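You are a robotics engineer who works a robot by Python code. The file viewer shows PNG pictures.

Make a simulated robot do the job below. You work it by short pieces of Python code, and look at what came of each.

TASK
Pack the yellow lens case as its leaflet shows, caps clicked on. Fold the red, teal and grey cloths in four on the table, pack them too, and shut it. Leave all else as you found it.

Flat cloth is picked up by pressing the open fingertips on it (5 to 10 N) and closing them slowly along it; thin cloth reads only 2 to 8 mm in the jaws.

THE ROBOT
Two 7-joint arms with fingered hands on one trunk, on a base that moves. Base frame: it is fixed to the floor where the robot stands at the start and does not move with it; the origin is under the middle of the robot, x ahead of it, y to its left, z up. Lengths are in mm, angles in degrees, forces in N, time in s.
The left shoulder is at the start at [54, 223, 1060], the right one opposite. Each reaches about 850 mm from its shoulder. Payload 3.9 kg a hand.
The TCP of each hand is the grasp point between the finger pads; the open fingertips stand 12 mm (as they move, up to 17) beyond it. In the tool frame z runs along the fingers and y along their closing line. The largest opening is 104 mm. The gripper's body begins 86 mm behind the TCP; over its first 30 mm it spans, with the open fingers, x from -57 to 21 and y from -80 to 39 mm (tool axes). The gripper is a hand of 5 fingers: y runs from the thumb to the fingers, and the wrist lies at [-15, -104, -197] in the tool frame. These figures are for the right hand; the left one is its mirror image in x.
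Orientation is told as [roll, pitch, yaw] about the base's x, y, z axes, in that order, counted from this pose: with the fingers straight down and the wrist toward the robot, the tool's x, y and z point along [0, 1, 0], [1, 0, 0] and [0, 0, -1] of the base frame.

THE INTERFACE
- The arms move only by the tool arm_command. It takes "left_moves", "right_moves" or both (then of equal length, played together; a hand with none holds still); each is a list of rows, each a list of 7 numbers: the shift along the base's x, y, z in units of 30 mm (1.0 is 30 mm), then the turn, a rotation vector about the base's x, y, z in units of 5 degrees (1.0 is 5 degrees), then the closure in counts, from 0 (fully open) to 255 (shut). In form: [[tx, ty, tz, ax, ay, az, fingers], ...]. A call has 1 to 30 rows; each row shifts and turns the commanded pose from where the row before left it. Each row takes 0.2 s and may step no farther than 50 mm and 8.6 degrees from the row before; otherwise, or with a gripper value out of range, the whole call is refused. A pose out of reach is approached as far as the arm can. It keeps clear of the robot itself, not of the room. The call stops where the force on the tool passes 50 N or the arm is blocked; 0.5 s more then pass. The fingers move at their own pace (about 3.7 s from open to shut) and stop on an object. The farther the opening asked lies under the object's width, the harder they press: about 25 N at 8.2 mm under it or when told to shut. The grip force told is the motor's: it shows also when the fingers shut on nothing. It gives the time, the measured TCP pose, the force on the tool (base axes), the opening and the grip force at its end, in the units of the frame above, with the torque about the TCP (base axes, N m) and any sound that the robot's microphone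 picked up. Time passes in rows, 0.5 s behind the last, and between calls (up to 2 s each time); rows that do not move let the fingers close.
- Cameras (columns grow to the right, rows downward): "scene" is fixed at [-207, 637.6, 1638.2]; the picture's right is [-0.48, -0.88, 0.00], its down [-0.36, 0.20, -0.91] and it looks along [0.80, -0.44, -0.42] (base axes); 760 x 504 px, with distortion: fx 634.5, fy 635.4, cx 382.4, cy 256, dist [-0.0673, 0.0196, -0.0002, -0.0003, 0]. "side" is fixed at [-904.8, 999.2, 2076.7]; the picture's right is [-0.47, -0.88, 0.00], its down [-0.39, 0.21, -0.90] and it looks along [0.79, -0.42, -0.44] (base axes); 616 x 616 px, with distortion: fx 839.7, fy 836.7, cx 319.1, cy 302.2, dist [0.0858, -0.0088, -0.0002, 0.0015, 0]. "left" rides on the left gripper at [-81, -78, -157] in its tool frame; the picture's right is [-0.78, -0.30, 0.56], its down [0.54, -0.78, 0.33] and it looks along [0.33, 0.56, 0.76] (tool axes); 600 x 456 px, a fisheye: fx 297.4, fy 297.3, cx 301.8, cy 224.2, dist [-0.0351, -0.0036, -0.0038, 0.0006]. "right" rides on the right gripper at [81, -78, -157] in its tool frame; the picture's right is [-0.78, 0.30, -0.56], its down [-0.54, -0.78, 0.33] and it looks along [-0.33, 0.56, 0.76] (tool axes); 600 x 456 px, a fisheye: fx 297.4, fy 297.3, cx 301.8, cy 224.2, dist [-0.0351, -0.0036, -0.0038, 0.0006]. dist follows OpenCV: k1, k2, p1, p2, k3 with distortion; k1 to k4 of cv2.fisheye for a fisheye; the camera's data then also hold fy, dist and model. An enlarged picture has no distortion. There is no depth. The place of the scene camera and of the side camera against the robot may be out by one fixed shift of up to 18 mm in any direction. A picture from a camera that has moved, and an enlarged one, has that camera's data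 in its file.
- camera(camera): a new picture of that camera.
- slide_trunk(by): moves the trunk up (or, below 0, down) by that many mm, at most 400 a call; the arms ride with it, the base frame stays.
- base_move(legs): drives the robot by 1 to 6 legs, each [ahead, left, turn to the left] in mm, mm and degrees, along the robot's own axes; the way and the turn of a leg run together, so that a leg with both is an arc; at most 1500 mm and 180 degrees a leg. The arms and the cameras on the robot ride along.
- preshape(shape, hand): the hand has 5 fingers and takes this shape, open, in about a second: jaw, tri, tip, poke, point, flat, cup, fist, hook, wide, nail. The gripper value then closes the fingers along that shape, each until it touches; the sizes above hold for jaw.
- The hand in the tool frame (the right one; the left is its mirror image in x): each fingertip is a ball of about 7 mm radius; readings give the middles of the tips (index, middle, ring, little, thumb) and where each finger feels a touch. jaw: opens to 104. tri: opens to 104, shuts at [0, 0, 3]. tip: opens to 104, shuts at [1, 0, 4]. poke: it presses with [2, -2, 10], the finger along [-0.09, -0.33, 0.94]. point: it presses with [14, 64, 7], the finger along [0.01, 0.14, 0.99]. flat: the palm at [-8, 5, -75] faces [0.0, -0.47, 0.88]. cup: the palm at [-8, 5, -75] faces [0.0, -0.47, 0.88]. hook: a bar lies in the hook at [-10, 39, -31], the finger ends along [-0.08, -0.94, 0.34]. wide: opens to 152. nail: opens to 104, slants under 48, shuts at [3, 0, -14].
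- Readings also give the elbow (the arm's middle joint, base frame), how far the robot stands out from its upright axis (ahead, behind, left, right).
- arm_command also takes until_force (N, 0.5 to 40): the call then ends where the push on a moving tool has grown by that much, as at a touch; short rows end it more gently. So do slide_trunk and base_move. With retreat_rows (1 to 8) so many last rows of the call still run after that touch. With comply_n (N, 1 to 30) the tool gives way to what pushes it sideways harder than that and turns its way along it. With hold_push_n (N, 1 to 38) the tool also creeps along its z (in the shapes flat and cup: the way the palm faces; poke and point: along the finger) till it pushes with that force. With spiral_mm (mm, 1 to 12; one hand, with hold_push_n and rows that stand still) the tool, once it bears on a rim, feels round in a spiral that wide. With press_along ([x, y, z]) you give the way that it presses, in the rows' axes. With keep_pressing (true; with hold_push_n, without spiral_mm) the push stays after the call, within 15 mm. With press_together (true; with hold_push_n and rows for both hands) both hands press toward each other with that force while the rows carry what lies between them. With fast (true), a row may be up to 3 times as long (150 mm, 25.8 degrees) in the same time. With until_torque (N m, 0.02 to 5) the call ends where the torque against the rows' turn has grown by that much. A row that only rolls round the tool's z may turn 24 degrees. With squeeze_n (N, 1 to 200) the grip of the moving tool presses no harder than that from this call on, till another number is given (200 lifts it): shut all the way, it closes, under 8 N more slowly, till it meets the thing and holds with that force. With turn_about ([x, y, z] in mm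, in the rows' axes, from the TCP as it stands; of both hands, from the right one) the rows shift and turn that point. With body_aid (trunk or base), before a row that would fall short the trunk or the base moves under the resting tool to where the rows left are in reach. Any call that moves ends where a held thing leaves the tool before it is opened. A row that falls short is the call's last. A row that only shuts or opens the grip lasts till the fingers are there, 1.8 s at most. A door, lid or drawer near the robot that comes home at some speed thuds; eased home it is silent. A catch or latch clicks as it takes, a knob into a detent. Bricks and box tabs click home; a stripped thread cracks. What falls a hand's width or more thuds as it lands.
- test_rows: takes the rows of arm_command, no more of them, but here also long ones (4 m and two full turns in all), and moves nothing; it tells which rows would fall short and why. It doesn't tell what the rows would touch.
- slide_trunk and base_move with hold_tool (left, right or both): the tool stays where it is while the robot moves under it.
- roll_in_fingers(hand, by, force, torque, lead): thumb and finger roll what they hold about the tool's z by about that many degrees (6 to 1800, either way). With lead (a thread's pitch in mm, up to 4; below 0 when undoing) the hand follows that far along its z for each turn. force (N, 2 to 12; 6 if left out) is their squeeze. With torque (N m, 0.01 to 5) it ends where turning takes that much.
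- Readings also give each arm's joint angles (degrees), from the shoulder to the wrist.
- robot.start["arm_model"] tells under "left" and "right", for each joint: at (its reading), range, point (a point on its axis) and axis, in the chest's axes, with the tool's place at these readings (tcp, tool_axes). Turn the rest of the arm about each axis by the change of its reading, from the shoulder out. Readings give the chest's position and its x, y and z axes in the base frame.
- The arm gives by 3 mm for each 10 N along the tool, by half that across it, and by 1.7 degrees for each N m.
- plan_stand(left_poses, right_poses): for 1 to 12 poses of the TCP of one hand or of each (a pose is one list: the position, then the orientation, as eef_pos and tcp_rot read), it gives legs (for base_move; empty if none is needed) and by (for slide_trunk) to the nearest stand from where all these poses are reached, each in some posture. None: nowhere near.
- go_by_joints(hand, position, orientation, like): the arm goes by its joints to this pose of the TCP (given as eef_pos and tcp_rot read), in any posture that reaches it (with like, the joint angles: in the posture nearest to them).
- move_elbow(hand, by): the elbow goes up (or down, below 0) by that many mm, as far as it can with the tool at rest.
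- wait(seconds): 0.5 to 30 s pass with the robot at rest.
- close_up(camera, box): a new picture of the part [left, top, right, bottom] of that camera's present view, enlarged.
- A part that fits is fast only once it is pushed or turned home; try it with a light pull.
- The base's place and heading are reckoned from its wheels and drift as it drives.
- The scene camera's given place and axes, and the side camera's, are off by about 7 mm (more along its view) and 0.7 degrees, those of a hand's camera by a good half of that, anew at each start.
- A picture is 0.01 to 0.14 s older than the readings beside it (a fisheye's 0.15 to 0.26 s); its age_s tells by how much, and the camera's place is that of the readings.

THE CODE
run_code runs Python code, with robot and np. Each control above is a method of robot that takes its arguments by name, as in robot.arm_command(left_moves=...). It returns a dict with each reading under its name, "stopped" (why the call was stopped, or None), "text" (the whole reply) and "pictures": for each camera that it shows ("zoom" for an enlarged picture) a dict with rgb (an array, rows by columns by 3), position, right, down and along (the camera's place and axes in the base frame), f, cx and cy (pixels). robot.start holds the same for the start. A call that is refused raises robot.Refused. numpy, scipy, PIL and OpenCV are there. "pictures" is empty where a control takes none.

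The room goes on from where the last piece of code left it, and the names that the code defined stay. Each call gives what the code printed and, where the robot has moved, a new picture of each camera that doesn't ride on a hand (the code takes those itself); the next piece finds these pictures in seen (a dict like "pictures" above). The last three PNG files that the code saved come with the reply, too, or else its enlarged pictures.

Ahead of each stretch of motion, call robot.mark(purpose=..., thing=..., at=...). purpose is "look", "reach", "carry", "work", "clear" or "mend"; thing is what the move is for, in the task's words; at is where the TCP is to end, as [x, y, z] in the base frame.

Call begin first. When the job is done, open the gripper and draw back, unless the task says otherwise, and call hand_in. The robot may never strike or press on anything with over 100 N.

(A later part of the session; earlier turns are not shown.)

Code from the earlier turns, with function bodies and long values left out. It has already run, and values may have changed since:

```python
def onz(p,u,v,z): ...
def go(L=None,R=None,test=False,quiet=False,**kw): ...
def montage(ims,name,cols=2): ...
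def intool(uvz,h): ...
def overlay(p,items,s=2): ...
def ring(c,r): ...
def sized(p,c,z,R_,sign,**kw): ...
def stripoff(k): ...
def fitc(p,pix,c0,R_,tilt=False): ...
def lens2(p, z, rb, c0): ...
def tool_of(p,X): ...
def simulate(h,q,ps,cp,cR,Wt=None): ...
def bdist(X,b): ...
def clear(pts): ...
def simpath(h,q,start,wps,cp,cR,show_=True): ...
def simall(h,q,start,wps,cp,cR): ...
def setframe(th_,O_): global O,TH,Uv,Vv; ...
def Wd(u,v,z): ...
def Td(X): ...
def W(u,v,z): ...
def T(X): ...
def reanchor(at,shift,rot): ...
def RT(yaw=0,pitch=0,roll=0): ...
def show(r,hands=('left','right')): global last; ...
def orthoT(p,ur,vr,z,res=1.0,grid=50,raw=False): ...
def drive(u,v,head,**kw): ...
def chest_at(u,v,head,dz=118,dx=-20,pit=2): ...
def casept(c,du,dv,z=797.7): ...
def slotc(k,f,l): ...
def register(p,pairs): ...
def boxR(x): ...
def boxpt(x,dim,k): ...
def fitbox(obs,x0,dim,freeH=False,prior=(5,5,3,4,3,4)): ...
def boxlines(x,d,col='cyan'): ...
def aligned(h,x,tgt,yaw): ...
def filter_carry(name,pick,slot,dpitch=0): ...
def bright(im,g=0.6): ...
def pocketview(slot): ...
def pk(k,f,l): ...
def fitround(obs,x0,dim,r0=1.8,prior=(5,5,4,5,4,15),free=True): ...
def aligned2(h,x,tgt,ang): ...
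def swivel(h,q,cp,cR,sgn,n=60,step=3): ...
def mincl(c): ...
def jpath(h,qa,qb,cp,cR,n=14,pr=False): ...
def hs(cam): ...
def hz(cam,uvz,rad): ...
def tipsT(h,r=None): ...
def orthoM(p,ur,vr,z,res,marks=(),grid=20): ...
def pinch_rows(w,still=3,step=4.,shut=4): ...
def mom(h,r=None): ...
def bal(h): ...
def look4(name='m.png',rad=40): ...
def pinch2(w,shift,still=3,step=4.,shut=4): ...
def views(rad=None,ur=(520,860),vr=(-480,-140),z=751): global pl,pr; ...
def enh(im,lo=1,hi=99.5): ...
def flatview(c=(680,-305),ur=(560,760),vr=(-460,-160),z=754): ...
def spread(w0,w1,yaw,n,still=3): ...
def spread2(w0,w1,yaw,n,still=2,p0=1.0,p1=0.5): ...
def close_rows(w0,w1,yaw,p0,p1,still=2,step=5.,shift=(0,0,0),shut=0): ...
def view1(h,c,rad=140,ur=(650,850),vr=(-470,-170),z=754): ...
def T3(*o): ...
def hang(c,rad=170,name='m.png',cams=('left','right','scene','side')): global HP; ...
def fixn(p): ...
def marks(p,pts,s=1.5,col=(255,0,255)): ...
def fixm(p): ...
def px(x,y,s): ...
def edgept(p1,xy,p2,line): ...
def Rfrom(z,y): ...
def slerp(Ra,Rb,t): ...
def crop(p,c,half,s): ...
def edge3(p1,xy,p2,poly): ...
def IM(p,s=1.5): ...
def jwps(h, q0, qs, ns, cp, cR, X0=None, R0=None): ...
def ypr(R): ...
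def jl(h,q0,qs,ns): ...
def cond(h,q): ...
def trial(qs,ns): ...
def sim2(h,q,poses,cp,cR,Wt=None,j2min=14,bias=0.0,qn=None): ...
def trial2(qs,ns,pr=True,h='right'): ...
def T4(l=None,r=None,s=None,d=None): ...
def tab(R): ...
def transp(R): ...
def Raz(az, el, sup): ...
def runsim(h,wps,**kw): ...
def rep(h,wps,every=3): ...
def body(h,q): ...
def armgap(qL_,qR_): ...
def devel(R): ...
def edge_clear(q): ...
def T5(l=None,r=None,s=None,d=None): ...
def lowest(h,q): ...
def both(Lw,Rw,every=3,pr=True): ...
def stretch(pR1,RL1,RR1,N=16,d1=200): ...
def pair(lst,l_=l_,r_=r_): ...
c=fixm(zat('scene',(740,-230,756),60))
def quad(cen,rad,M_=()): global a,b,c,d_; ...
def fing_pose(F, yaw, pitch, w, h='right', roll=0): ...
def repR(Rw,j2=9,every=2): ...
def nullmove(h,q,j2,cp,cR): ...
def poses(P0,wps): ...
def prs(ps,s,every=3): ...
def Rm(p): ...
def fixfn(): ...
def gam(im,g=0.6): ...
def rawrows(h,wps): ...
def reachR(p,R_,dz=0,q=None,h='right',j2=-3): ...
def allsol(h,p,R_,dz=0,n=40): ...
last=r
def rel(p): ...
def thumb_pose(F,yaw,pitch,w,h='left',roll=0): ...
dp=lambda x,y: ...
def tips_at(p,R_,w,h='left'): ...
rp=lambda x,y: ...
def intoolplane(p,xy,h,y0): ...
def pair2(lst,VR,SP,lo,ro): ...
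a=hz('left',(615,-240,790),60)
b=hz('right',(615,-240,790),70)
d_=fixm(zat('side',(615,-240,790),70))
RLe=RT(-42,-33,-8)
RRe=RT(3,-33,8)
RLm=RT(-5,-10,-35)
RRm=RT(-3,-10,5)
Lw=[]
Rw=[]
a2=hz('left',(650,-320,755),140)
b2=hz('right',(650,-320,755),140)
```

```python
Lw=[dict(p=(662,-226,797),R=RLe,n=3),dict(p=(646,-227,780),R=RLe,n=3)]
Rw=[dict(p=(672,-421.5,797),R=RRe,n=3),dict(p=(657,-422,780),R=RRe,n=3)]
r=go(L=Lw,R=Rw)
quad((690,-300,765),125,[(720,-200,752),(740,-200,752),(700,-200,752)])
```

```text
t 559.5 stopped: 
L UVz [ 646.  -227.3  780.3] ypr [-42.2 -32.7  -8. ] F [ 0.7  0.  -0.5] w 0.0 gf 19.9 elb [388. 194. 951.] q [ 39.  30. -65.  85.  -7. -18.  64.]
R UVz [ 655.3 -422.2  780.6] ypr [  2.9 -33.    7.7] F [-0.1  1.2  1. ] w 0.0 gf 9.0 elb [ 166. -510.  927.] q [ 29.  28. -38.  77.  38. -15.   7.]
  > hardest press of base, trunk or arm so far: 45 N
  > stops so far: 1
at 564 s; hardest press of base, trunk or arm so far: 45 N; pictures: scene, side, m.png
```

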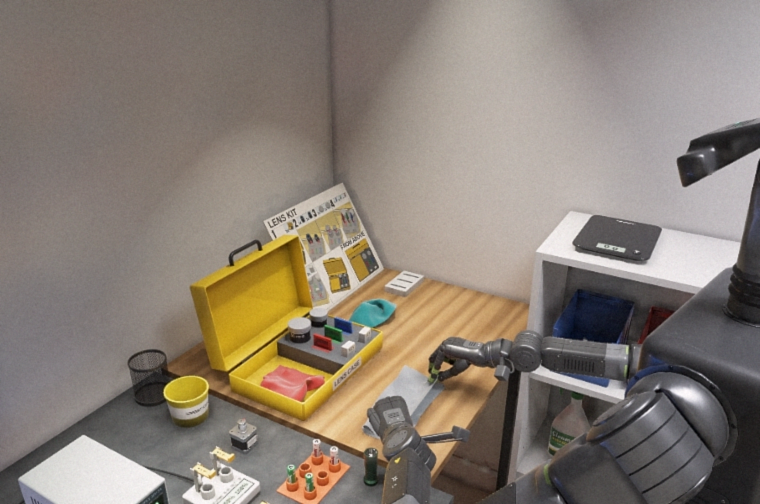

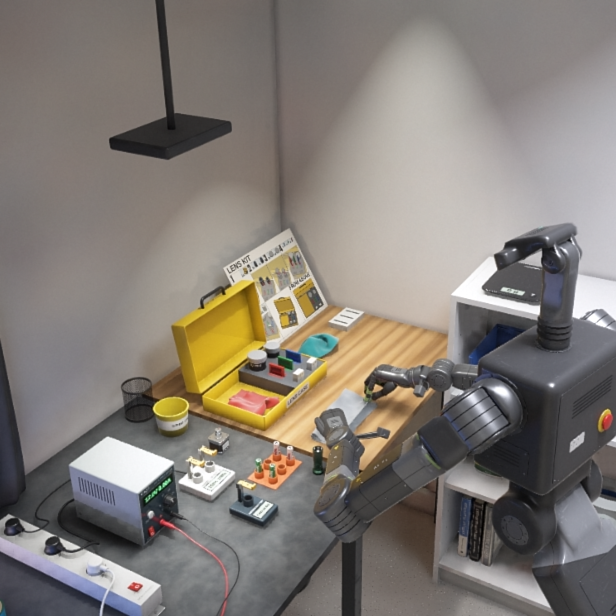

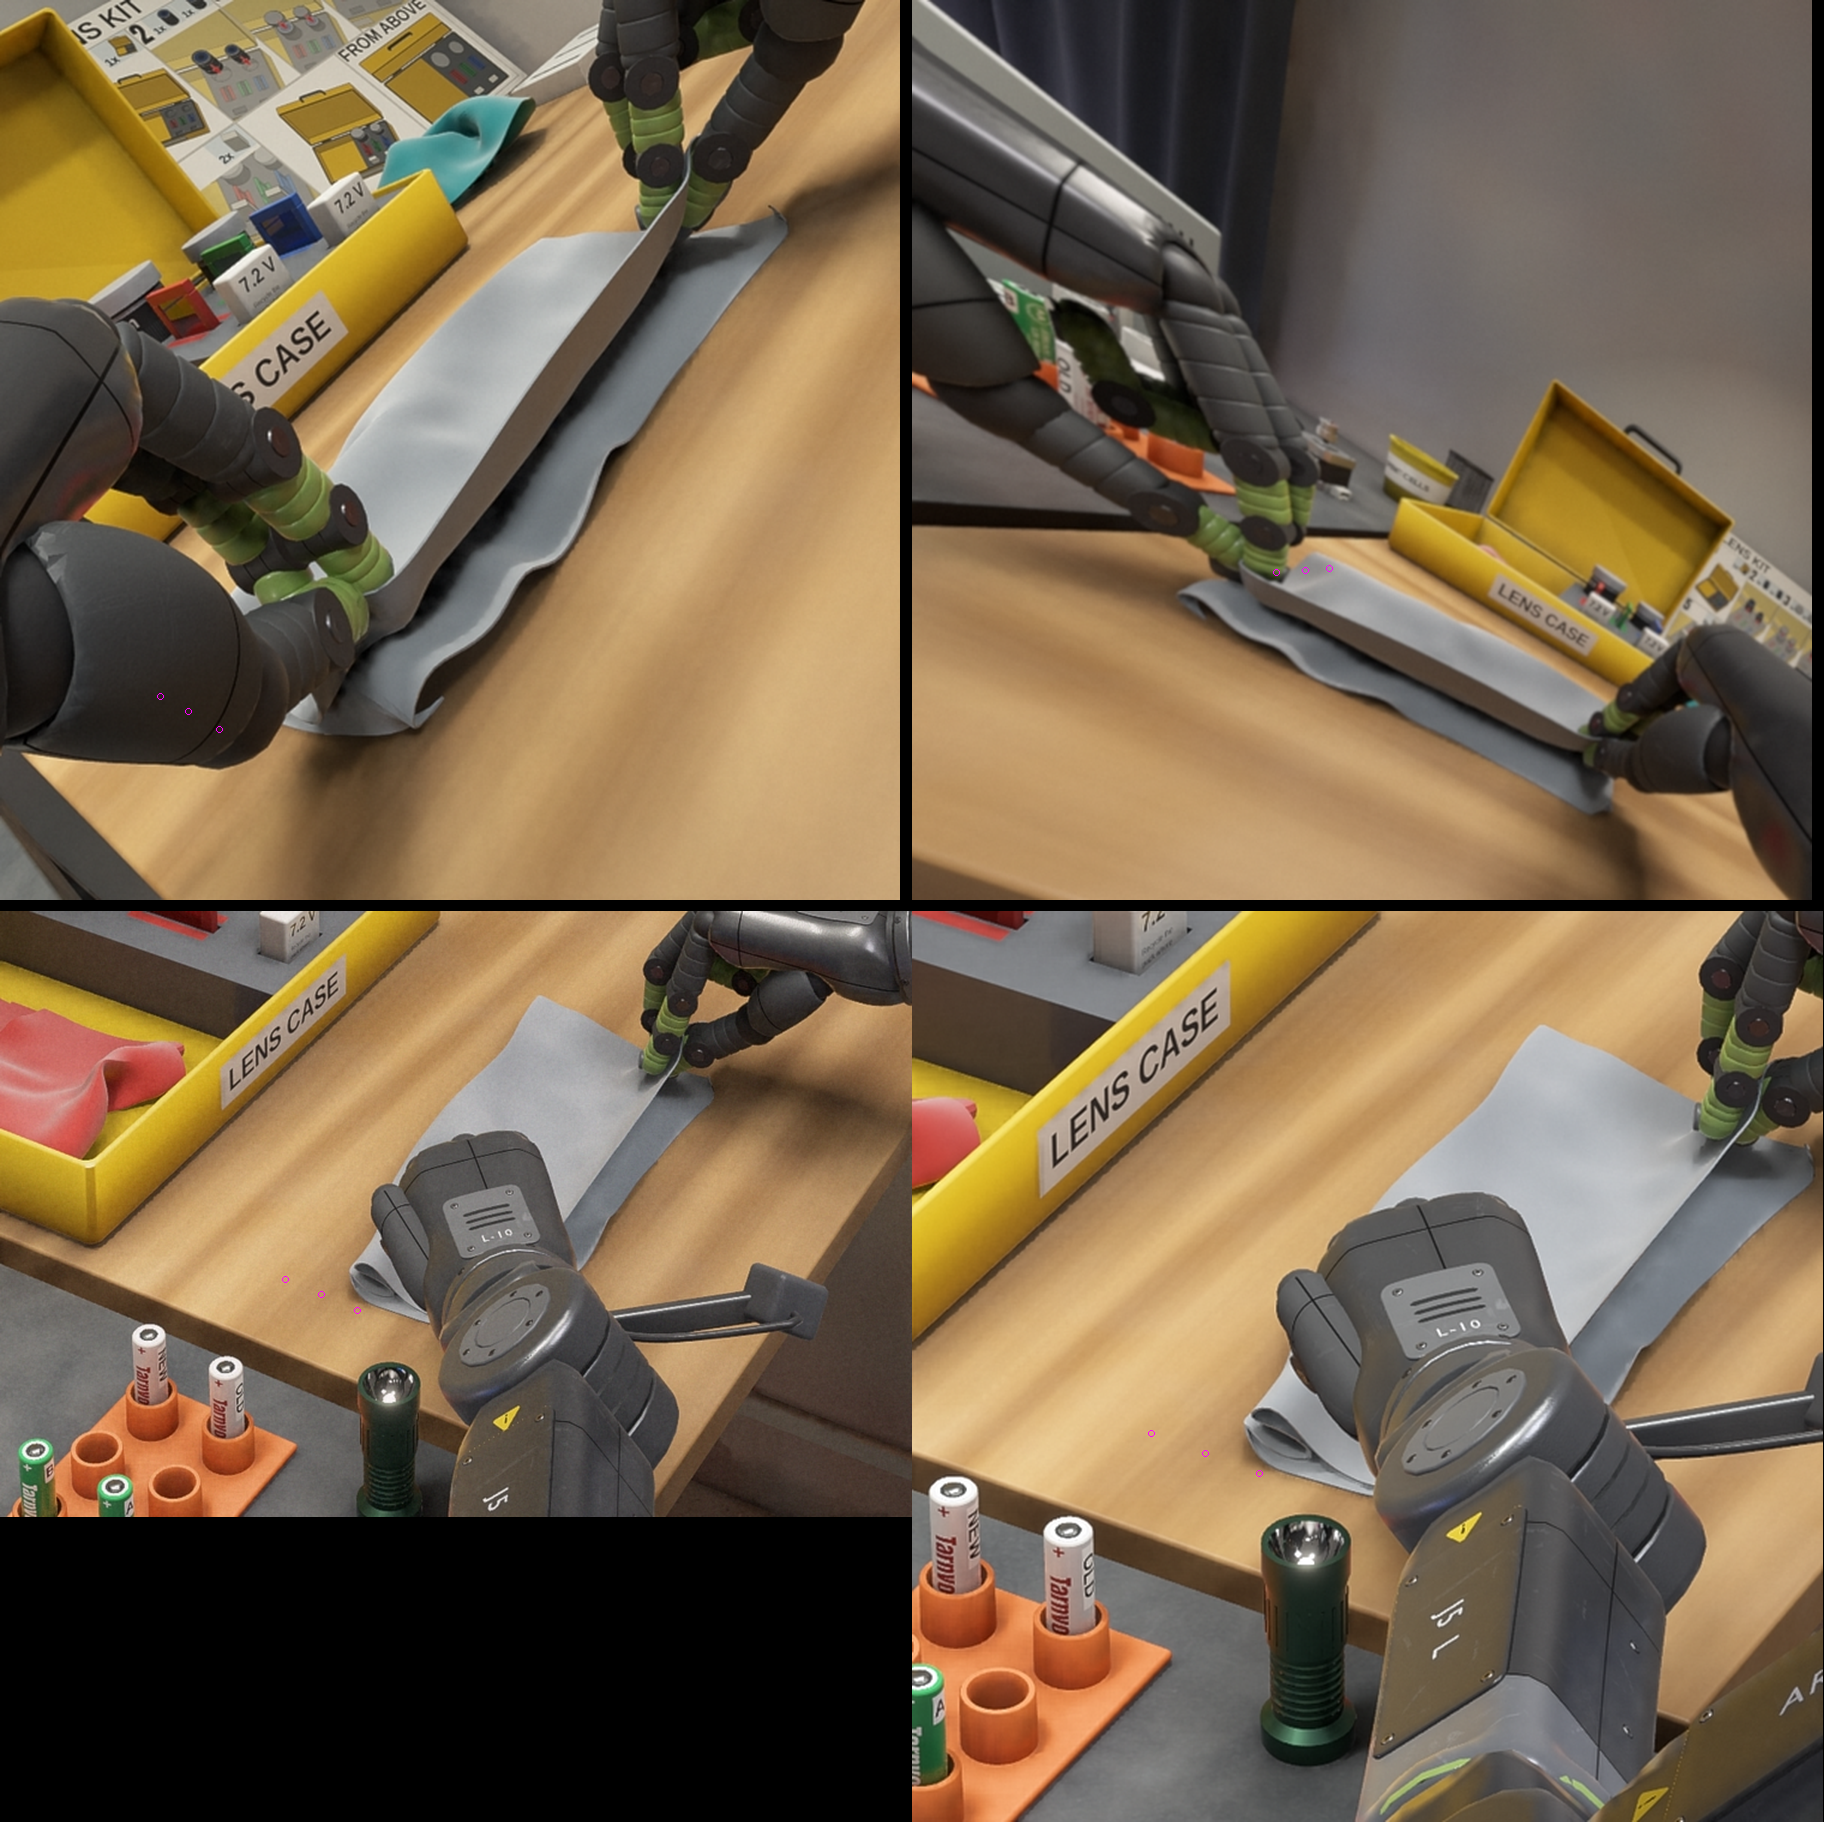

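```python
robot.mark(purpose='mend',thing='grey cloth',at=[float(x) for x in W(745,-325,880)])
RLm=RT(-8,-18,-32); RRm=RT(-2,-18,5)
Lw=[];Rw=[]
for t,(U_,z_,n) in zip((0.3,0.6,0.9,1,1,1),[(668,832,2),(712,878,3),(765,884,3),(792,862,2),(768,872,3),(745,880,3)]):
    Lw.append(dict(p=(U_-4,-226,z_),R=slerp(RLe,RLm,t),n=n)); Rw.append(dict(p=(U_+3,-421,z_-4),R=slerp(RRe,RRm,t),n=n))
sl,sr=both(Lw,Rw,4)
r=go(L=Lw,R=Rw)
quad((730,-280,785),110,[(720,-200,752),(740,-200,752),(700,-200,752)])
```

```text
3 L [ 693 -226  863] [ 49  31 -65  88  11 -31  69] R [ 700 -421  859] [ 40  23 -34  77  33 -37  12] elbR [ 225 -500  952] d 195 134 shelf 75 err 0.00 0.00
7 L [ 761 -226  884] [ 57  26 -64  75  24 -32  70] R [ 768 -421  880] [ 56  14 -37  55  35 -41   8] elbR [ 302 -465 1004] d 195 117 shelf 110 err 0.00 0.00
11 L [ 772 -226  869] [ 56  24 -63  70  25 -30  71] R [ 779 -421  865] [ 58  11 -38  47  36 -39   6] elbR [ 315 -452 1014] d 195 113 shelf 123 err 0.00 0.00
15 L [ 741 -226  880] [ 53  26 -61  80  20 -36  75] R [ 748 -421  876] [ 53  16 -37  62  32 -45  12] elbR [ 288 -475  993] d 195 113 shelf 100 err 0.00 0.00
t 567.3 stopped: 
L UVz [ 741.7 -226.2  880. ] ypr [ -8.  -18.2 -32.2] F [ 0.   0.  -0.4] w 0.0 gf 19.7 elb [ 441.  164. 1001.] q [ 54.  27. -62.  81.  19. -36.  76.]
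R UVz [ 745.8 -421.2  875.9] ypr [ -2.2 -18.    4.6] F [0.  0.6 0.8] w 0.0 gf 8.8 elb [ 284. -473.  988.] q [ 52.  16. -35.  64.  30. -46.  13.]
  > hardest press of base, trunk or arm so far: 45 N
  > stops so far: 1
at 568 s; hardest press of base, trunk or arm so far: 45 N; pictures: scene, side, m.png
```

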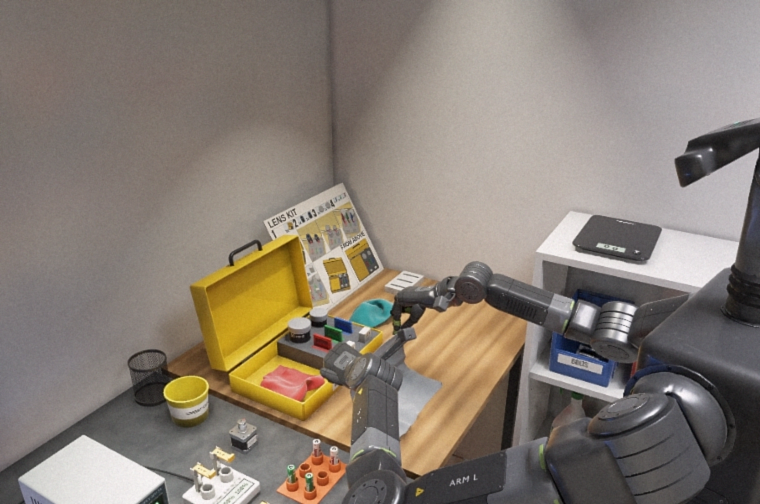

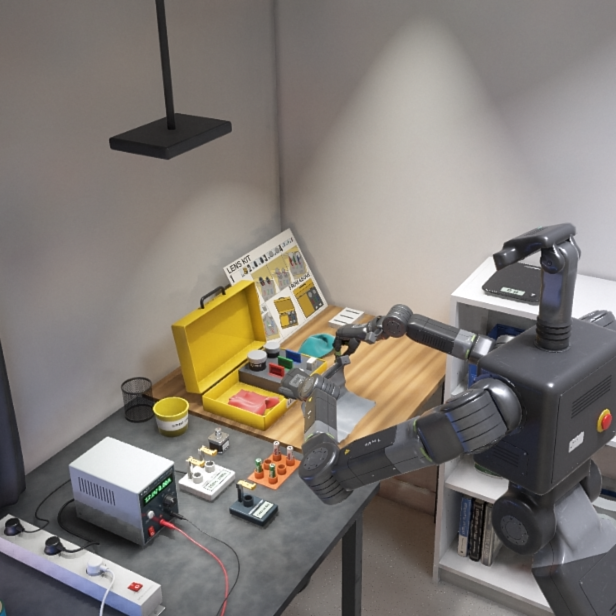

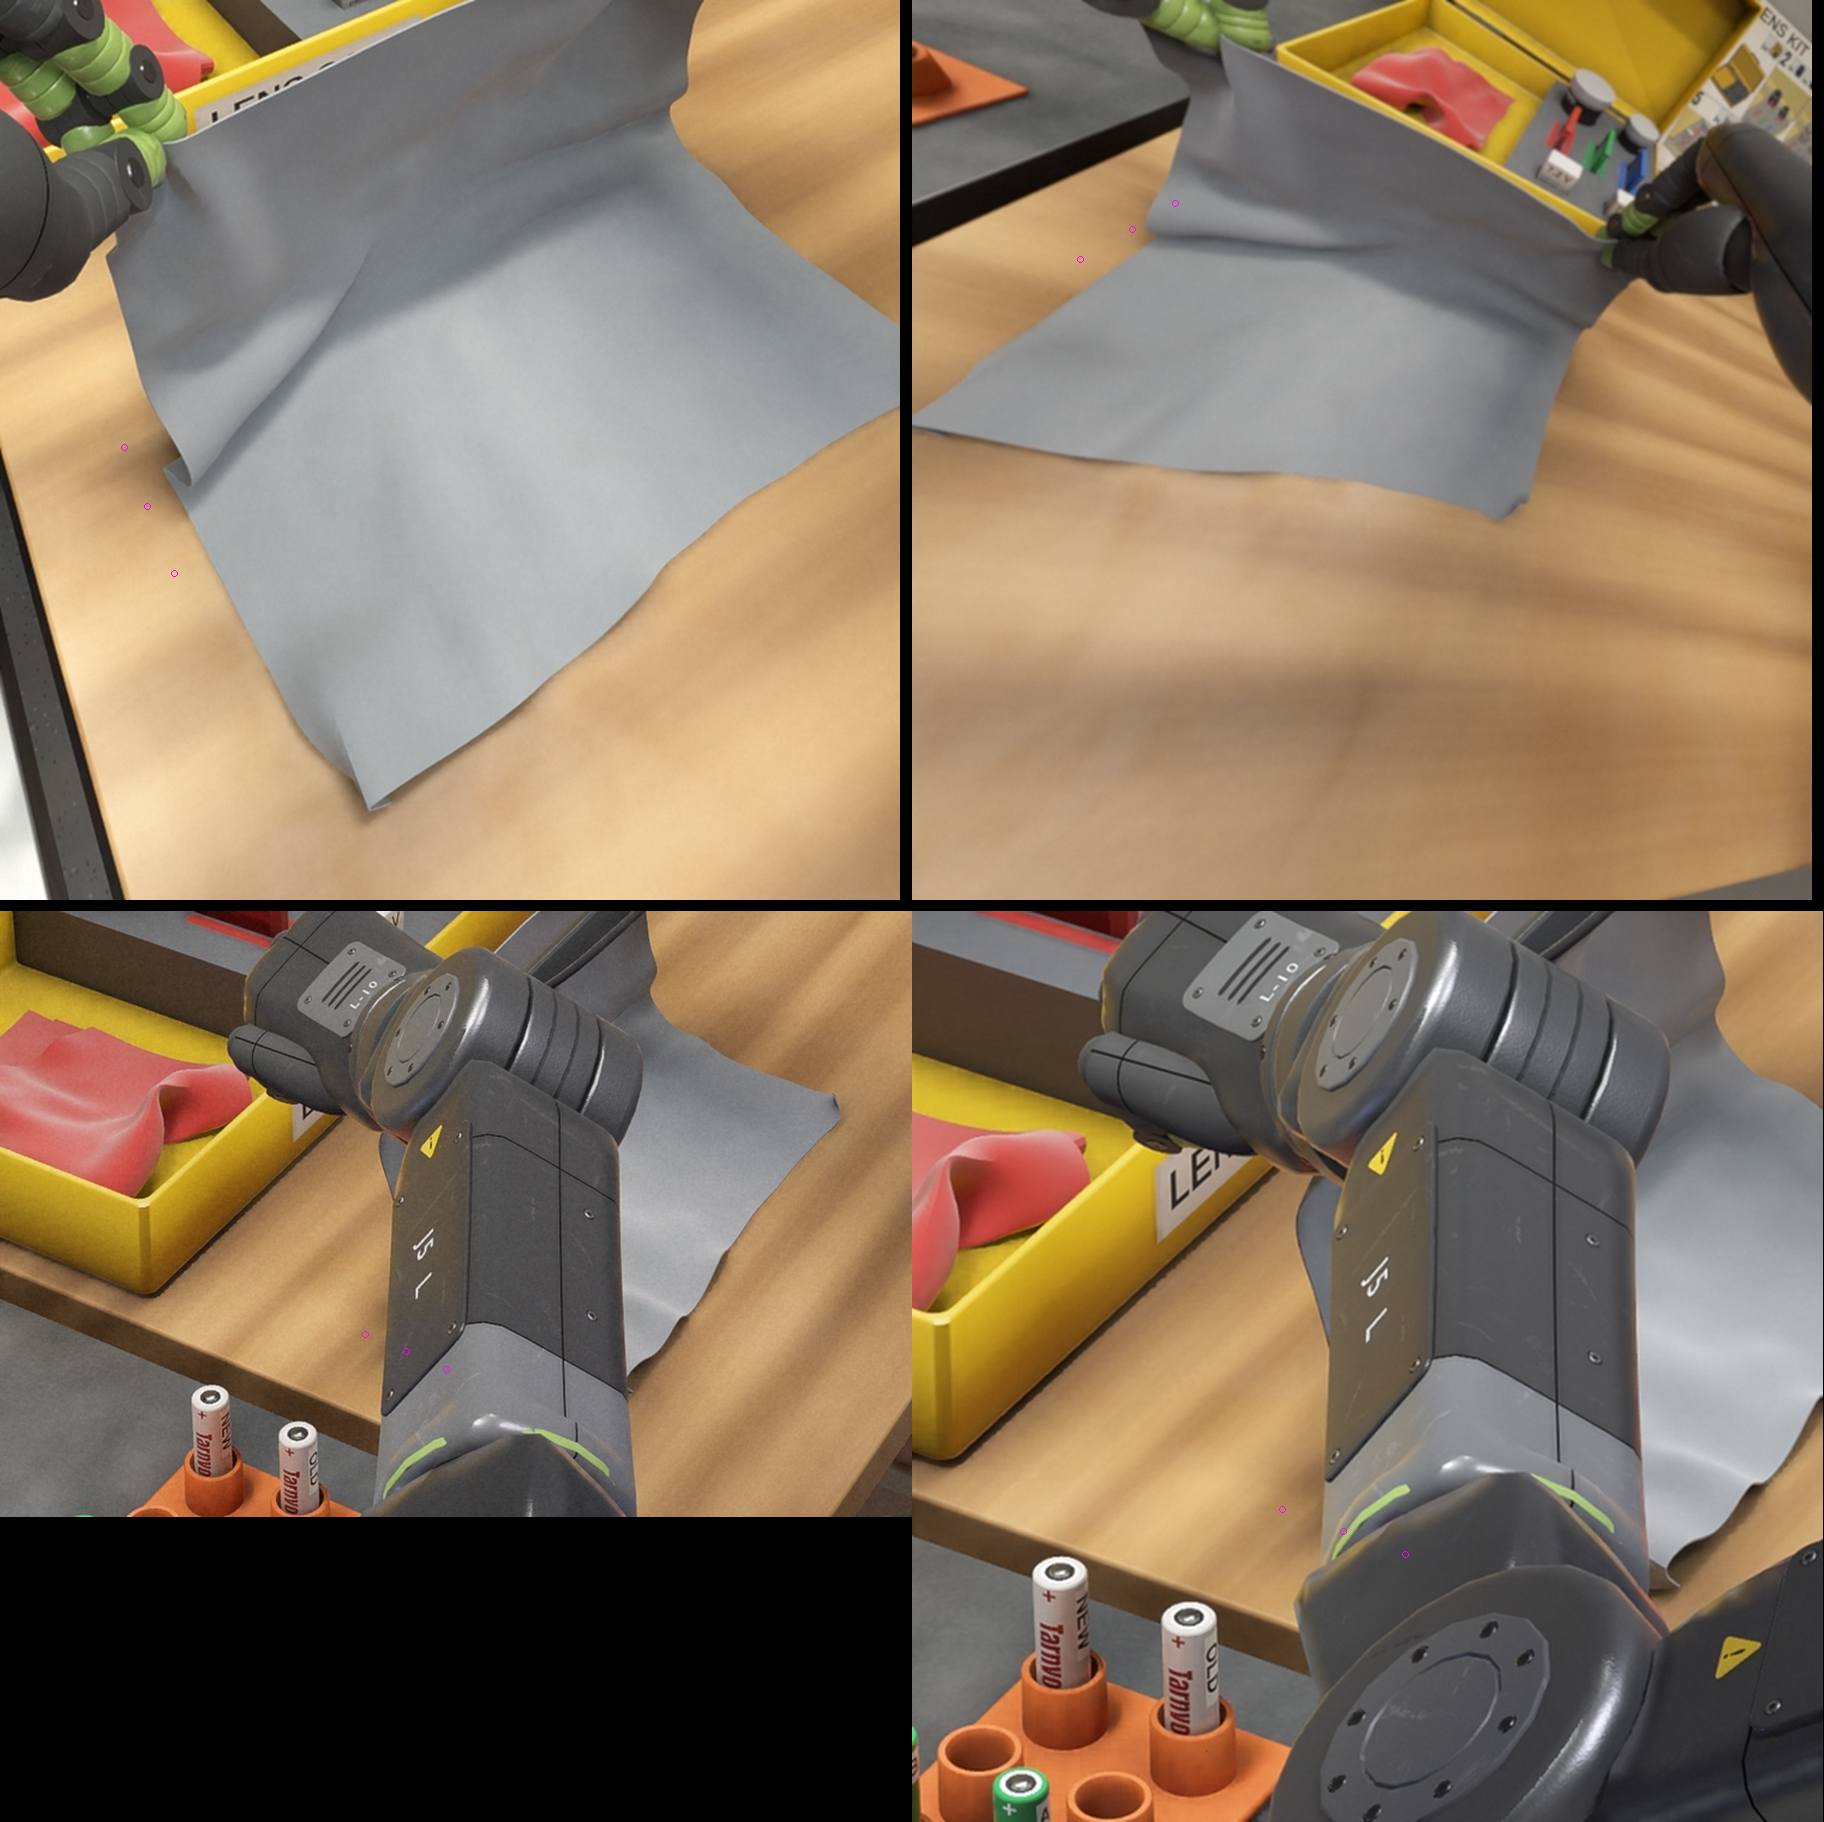

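```python
r=go(L=[dict(p=(752,-228,906),n=4)],R=[dict(p=(750,-421,876),n=4)])
quad((730,-270,785),100,[(720,-200,752),(740,-200,752),(700,-200,752)])
```

```text
t 569.2 stopped: 
L UVz [ 752.3 -228.6  906.1] ypr [ -8.  -18.2 -32.2] F [-0.1 -0.2 -0.4] w 0.0 gf 19.8 elb [ 451.  162. 1015.] q [ 57.  26. -62.  80.  23. -38.  74.]
R UVz [ 748.6 -420.8  875.5] ypr [ -2.1 -18.    4.6] F [-0.3  0.8  1.1] w 0.0 gf 9.0 elb [ 286. -472.  989.] q [ 52.  16. -35.  63.  31. -46.  12.]
  > hardest press of base, trunk or arm so far: 45 N
  > stops so far: 1
at 569 s; hardest press of base, trunk or arm so far: 45 N; pictures: scene, side, m.png
```

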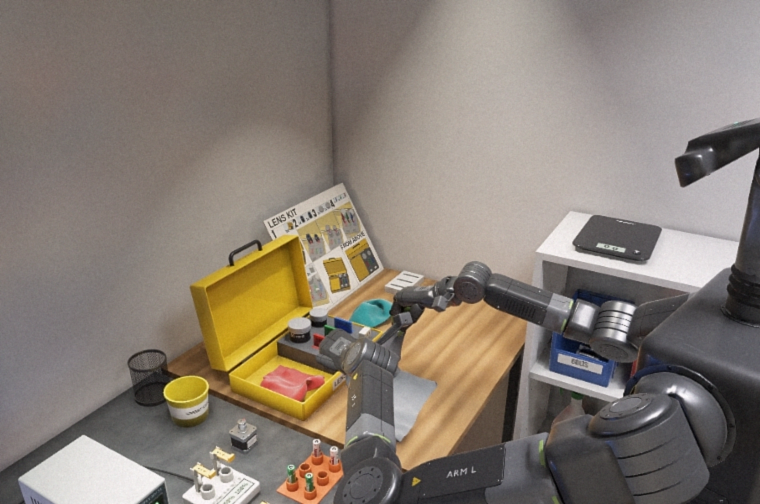

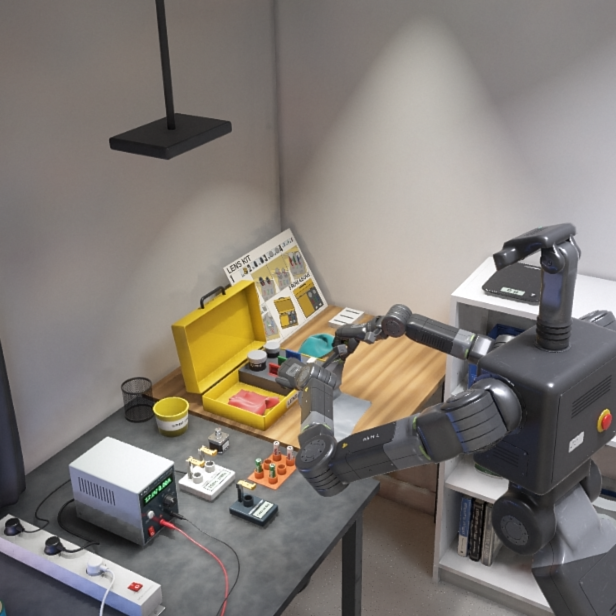

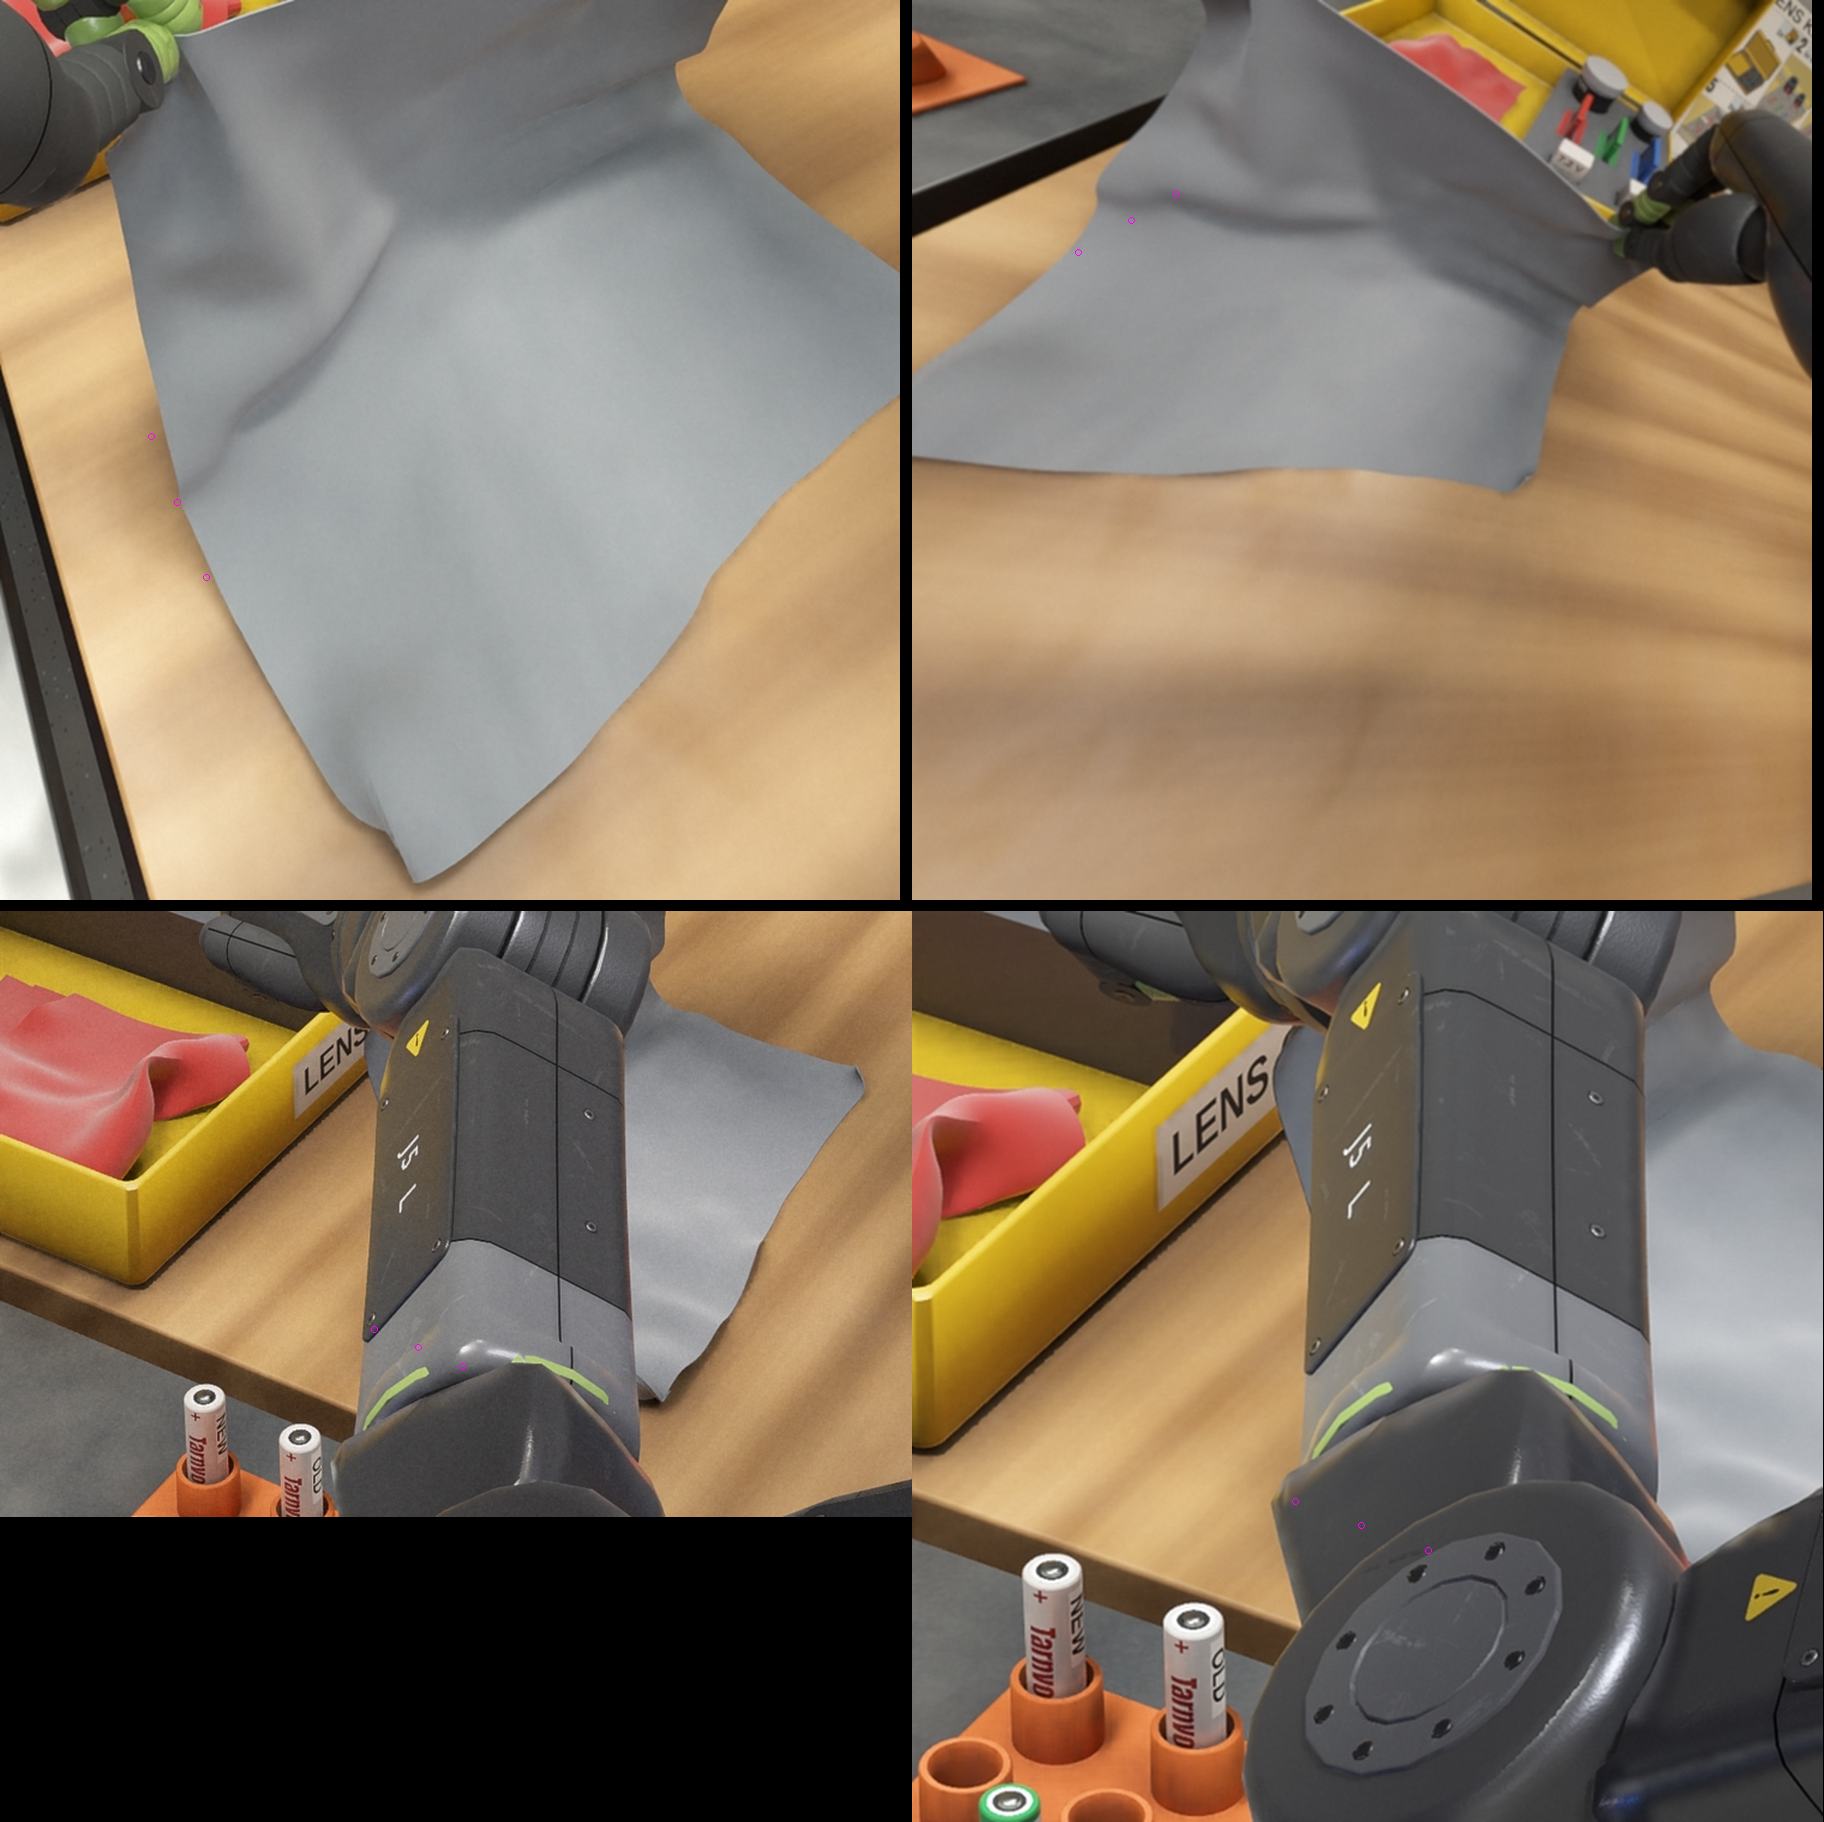

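```python
import inspect
print(T(last['left_eef_pos']),T(last['right_eef_pos']),last['left_tcp_rot'],last['right_tcp_rot'])
print([k for k in last.keys()])
quad((700,-330,790),200)
```

```text
[ 752.3 -228.6  906.1] [ 748.6 -420.8  875.5] [-32.2, -18.2, 23.9] [4.6, -18.0, 29.8]
['stopped', 'text', 'time', 'left_eef_pos', 'left_tcp_rot', 'left_ft_force', 'left_moment', 'left_grip_width', 'left_grip_force', 'left_shape', 'left_fingertips', 'left_joint angles', 'left_elbow', 'right_eef_pos', 'right_tcp_rot', 'right_ft_force', 'right_moment', 'right_grip_width', 'right_grip_force', 'right_shape', 'right_fingertips', 'right_joint angles', 'right_elbow', "left joints allow a turn about the tool's z of", "right joints allow a turn about the tool's z of", 'trunk travel left (down, up)', 'robot x, y, heading', 'stands out', 'chest position', 'chest axes', 'hardest press of base, trunk or arm so far', 'stops so far', 'pictures']
at 569 s; hardest press of base, trunk or arm so far: 45 N; pictures: m.png
```

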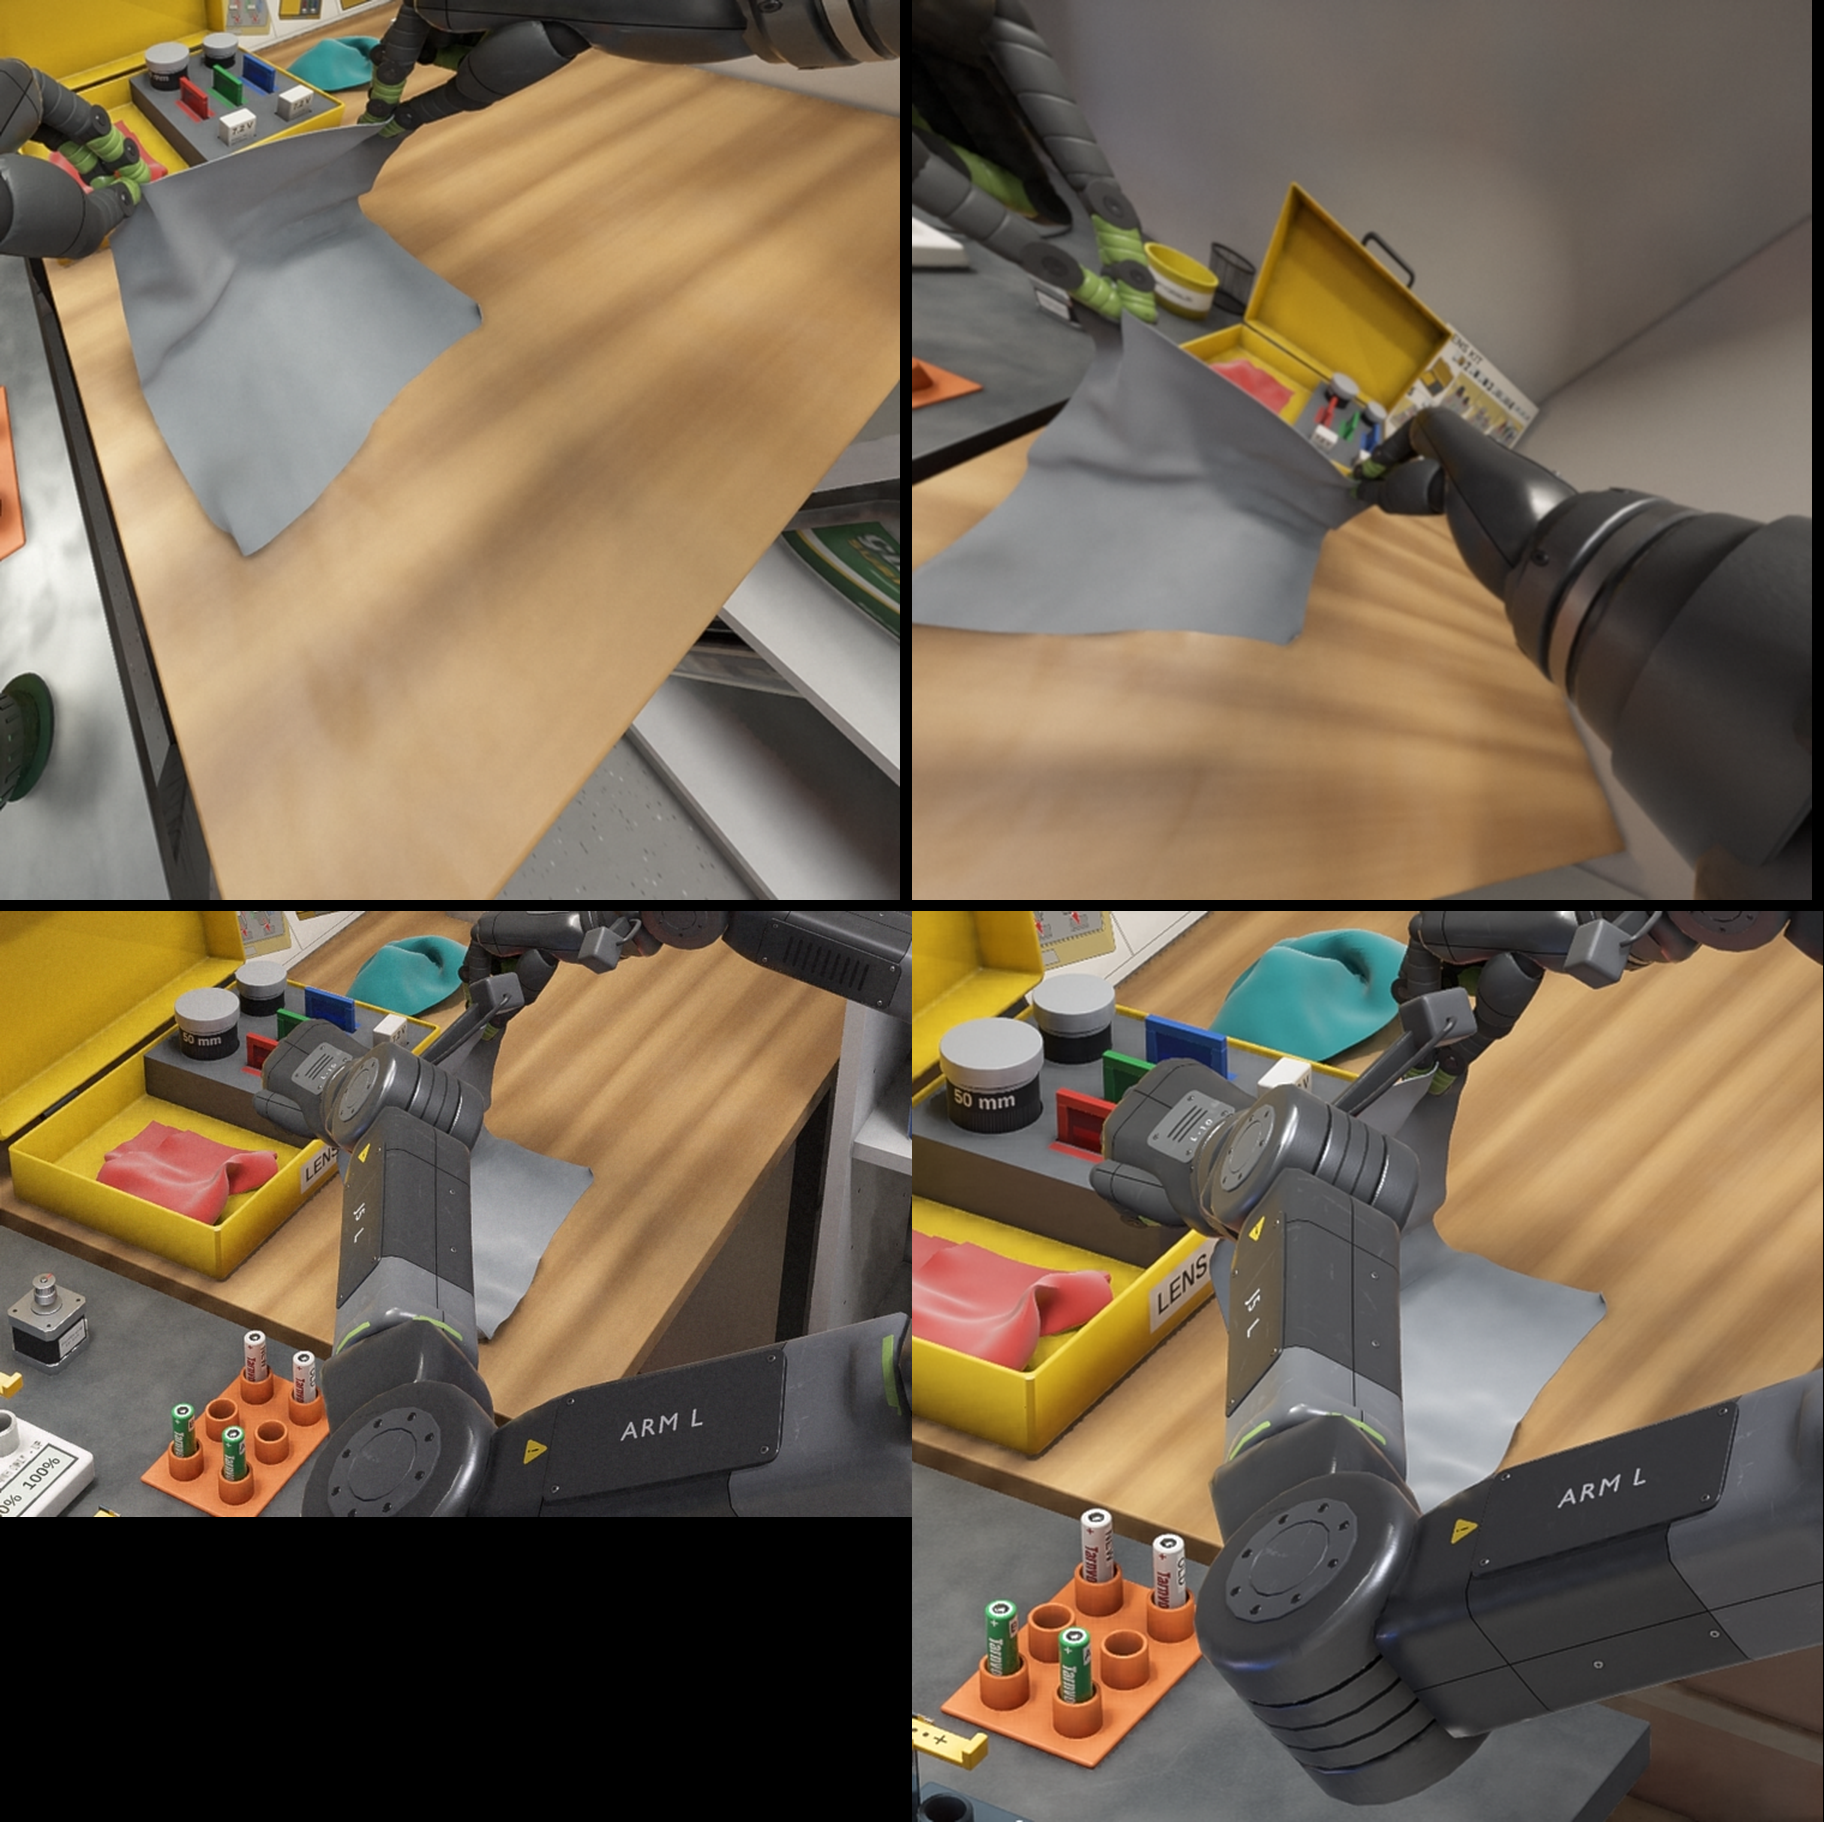

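```python
ims=[orthoM(p_,(590,830),(-490,-170),752,0.4) for p_ in (a,b,c,d_)]
montage(ims,'o.png')
print(ims[0].size)
print('near-left corner L',T(onz(a,*px(247,553,1.5),752)),'near-right corner L',T(onz(a,*px(482,322,1.5),752)),'R',T(onz(b,*px(1288-912,644,1.5),752)))
```

```text
(800, 600)
near-left corner L [ 630.8 -220.3  752. ] near-right corner L [ 651.6 -434.6  752. ] R [ 653.9 -436.   752. ]
at 569 s; hardest press of base, trunk or arm so far: 45 N; pictures: o.png
```

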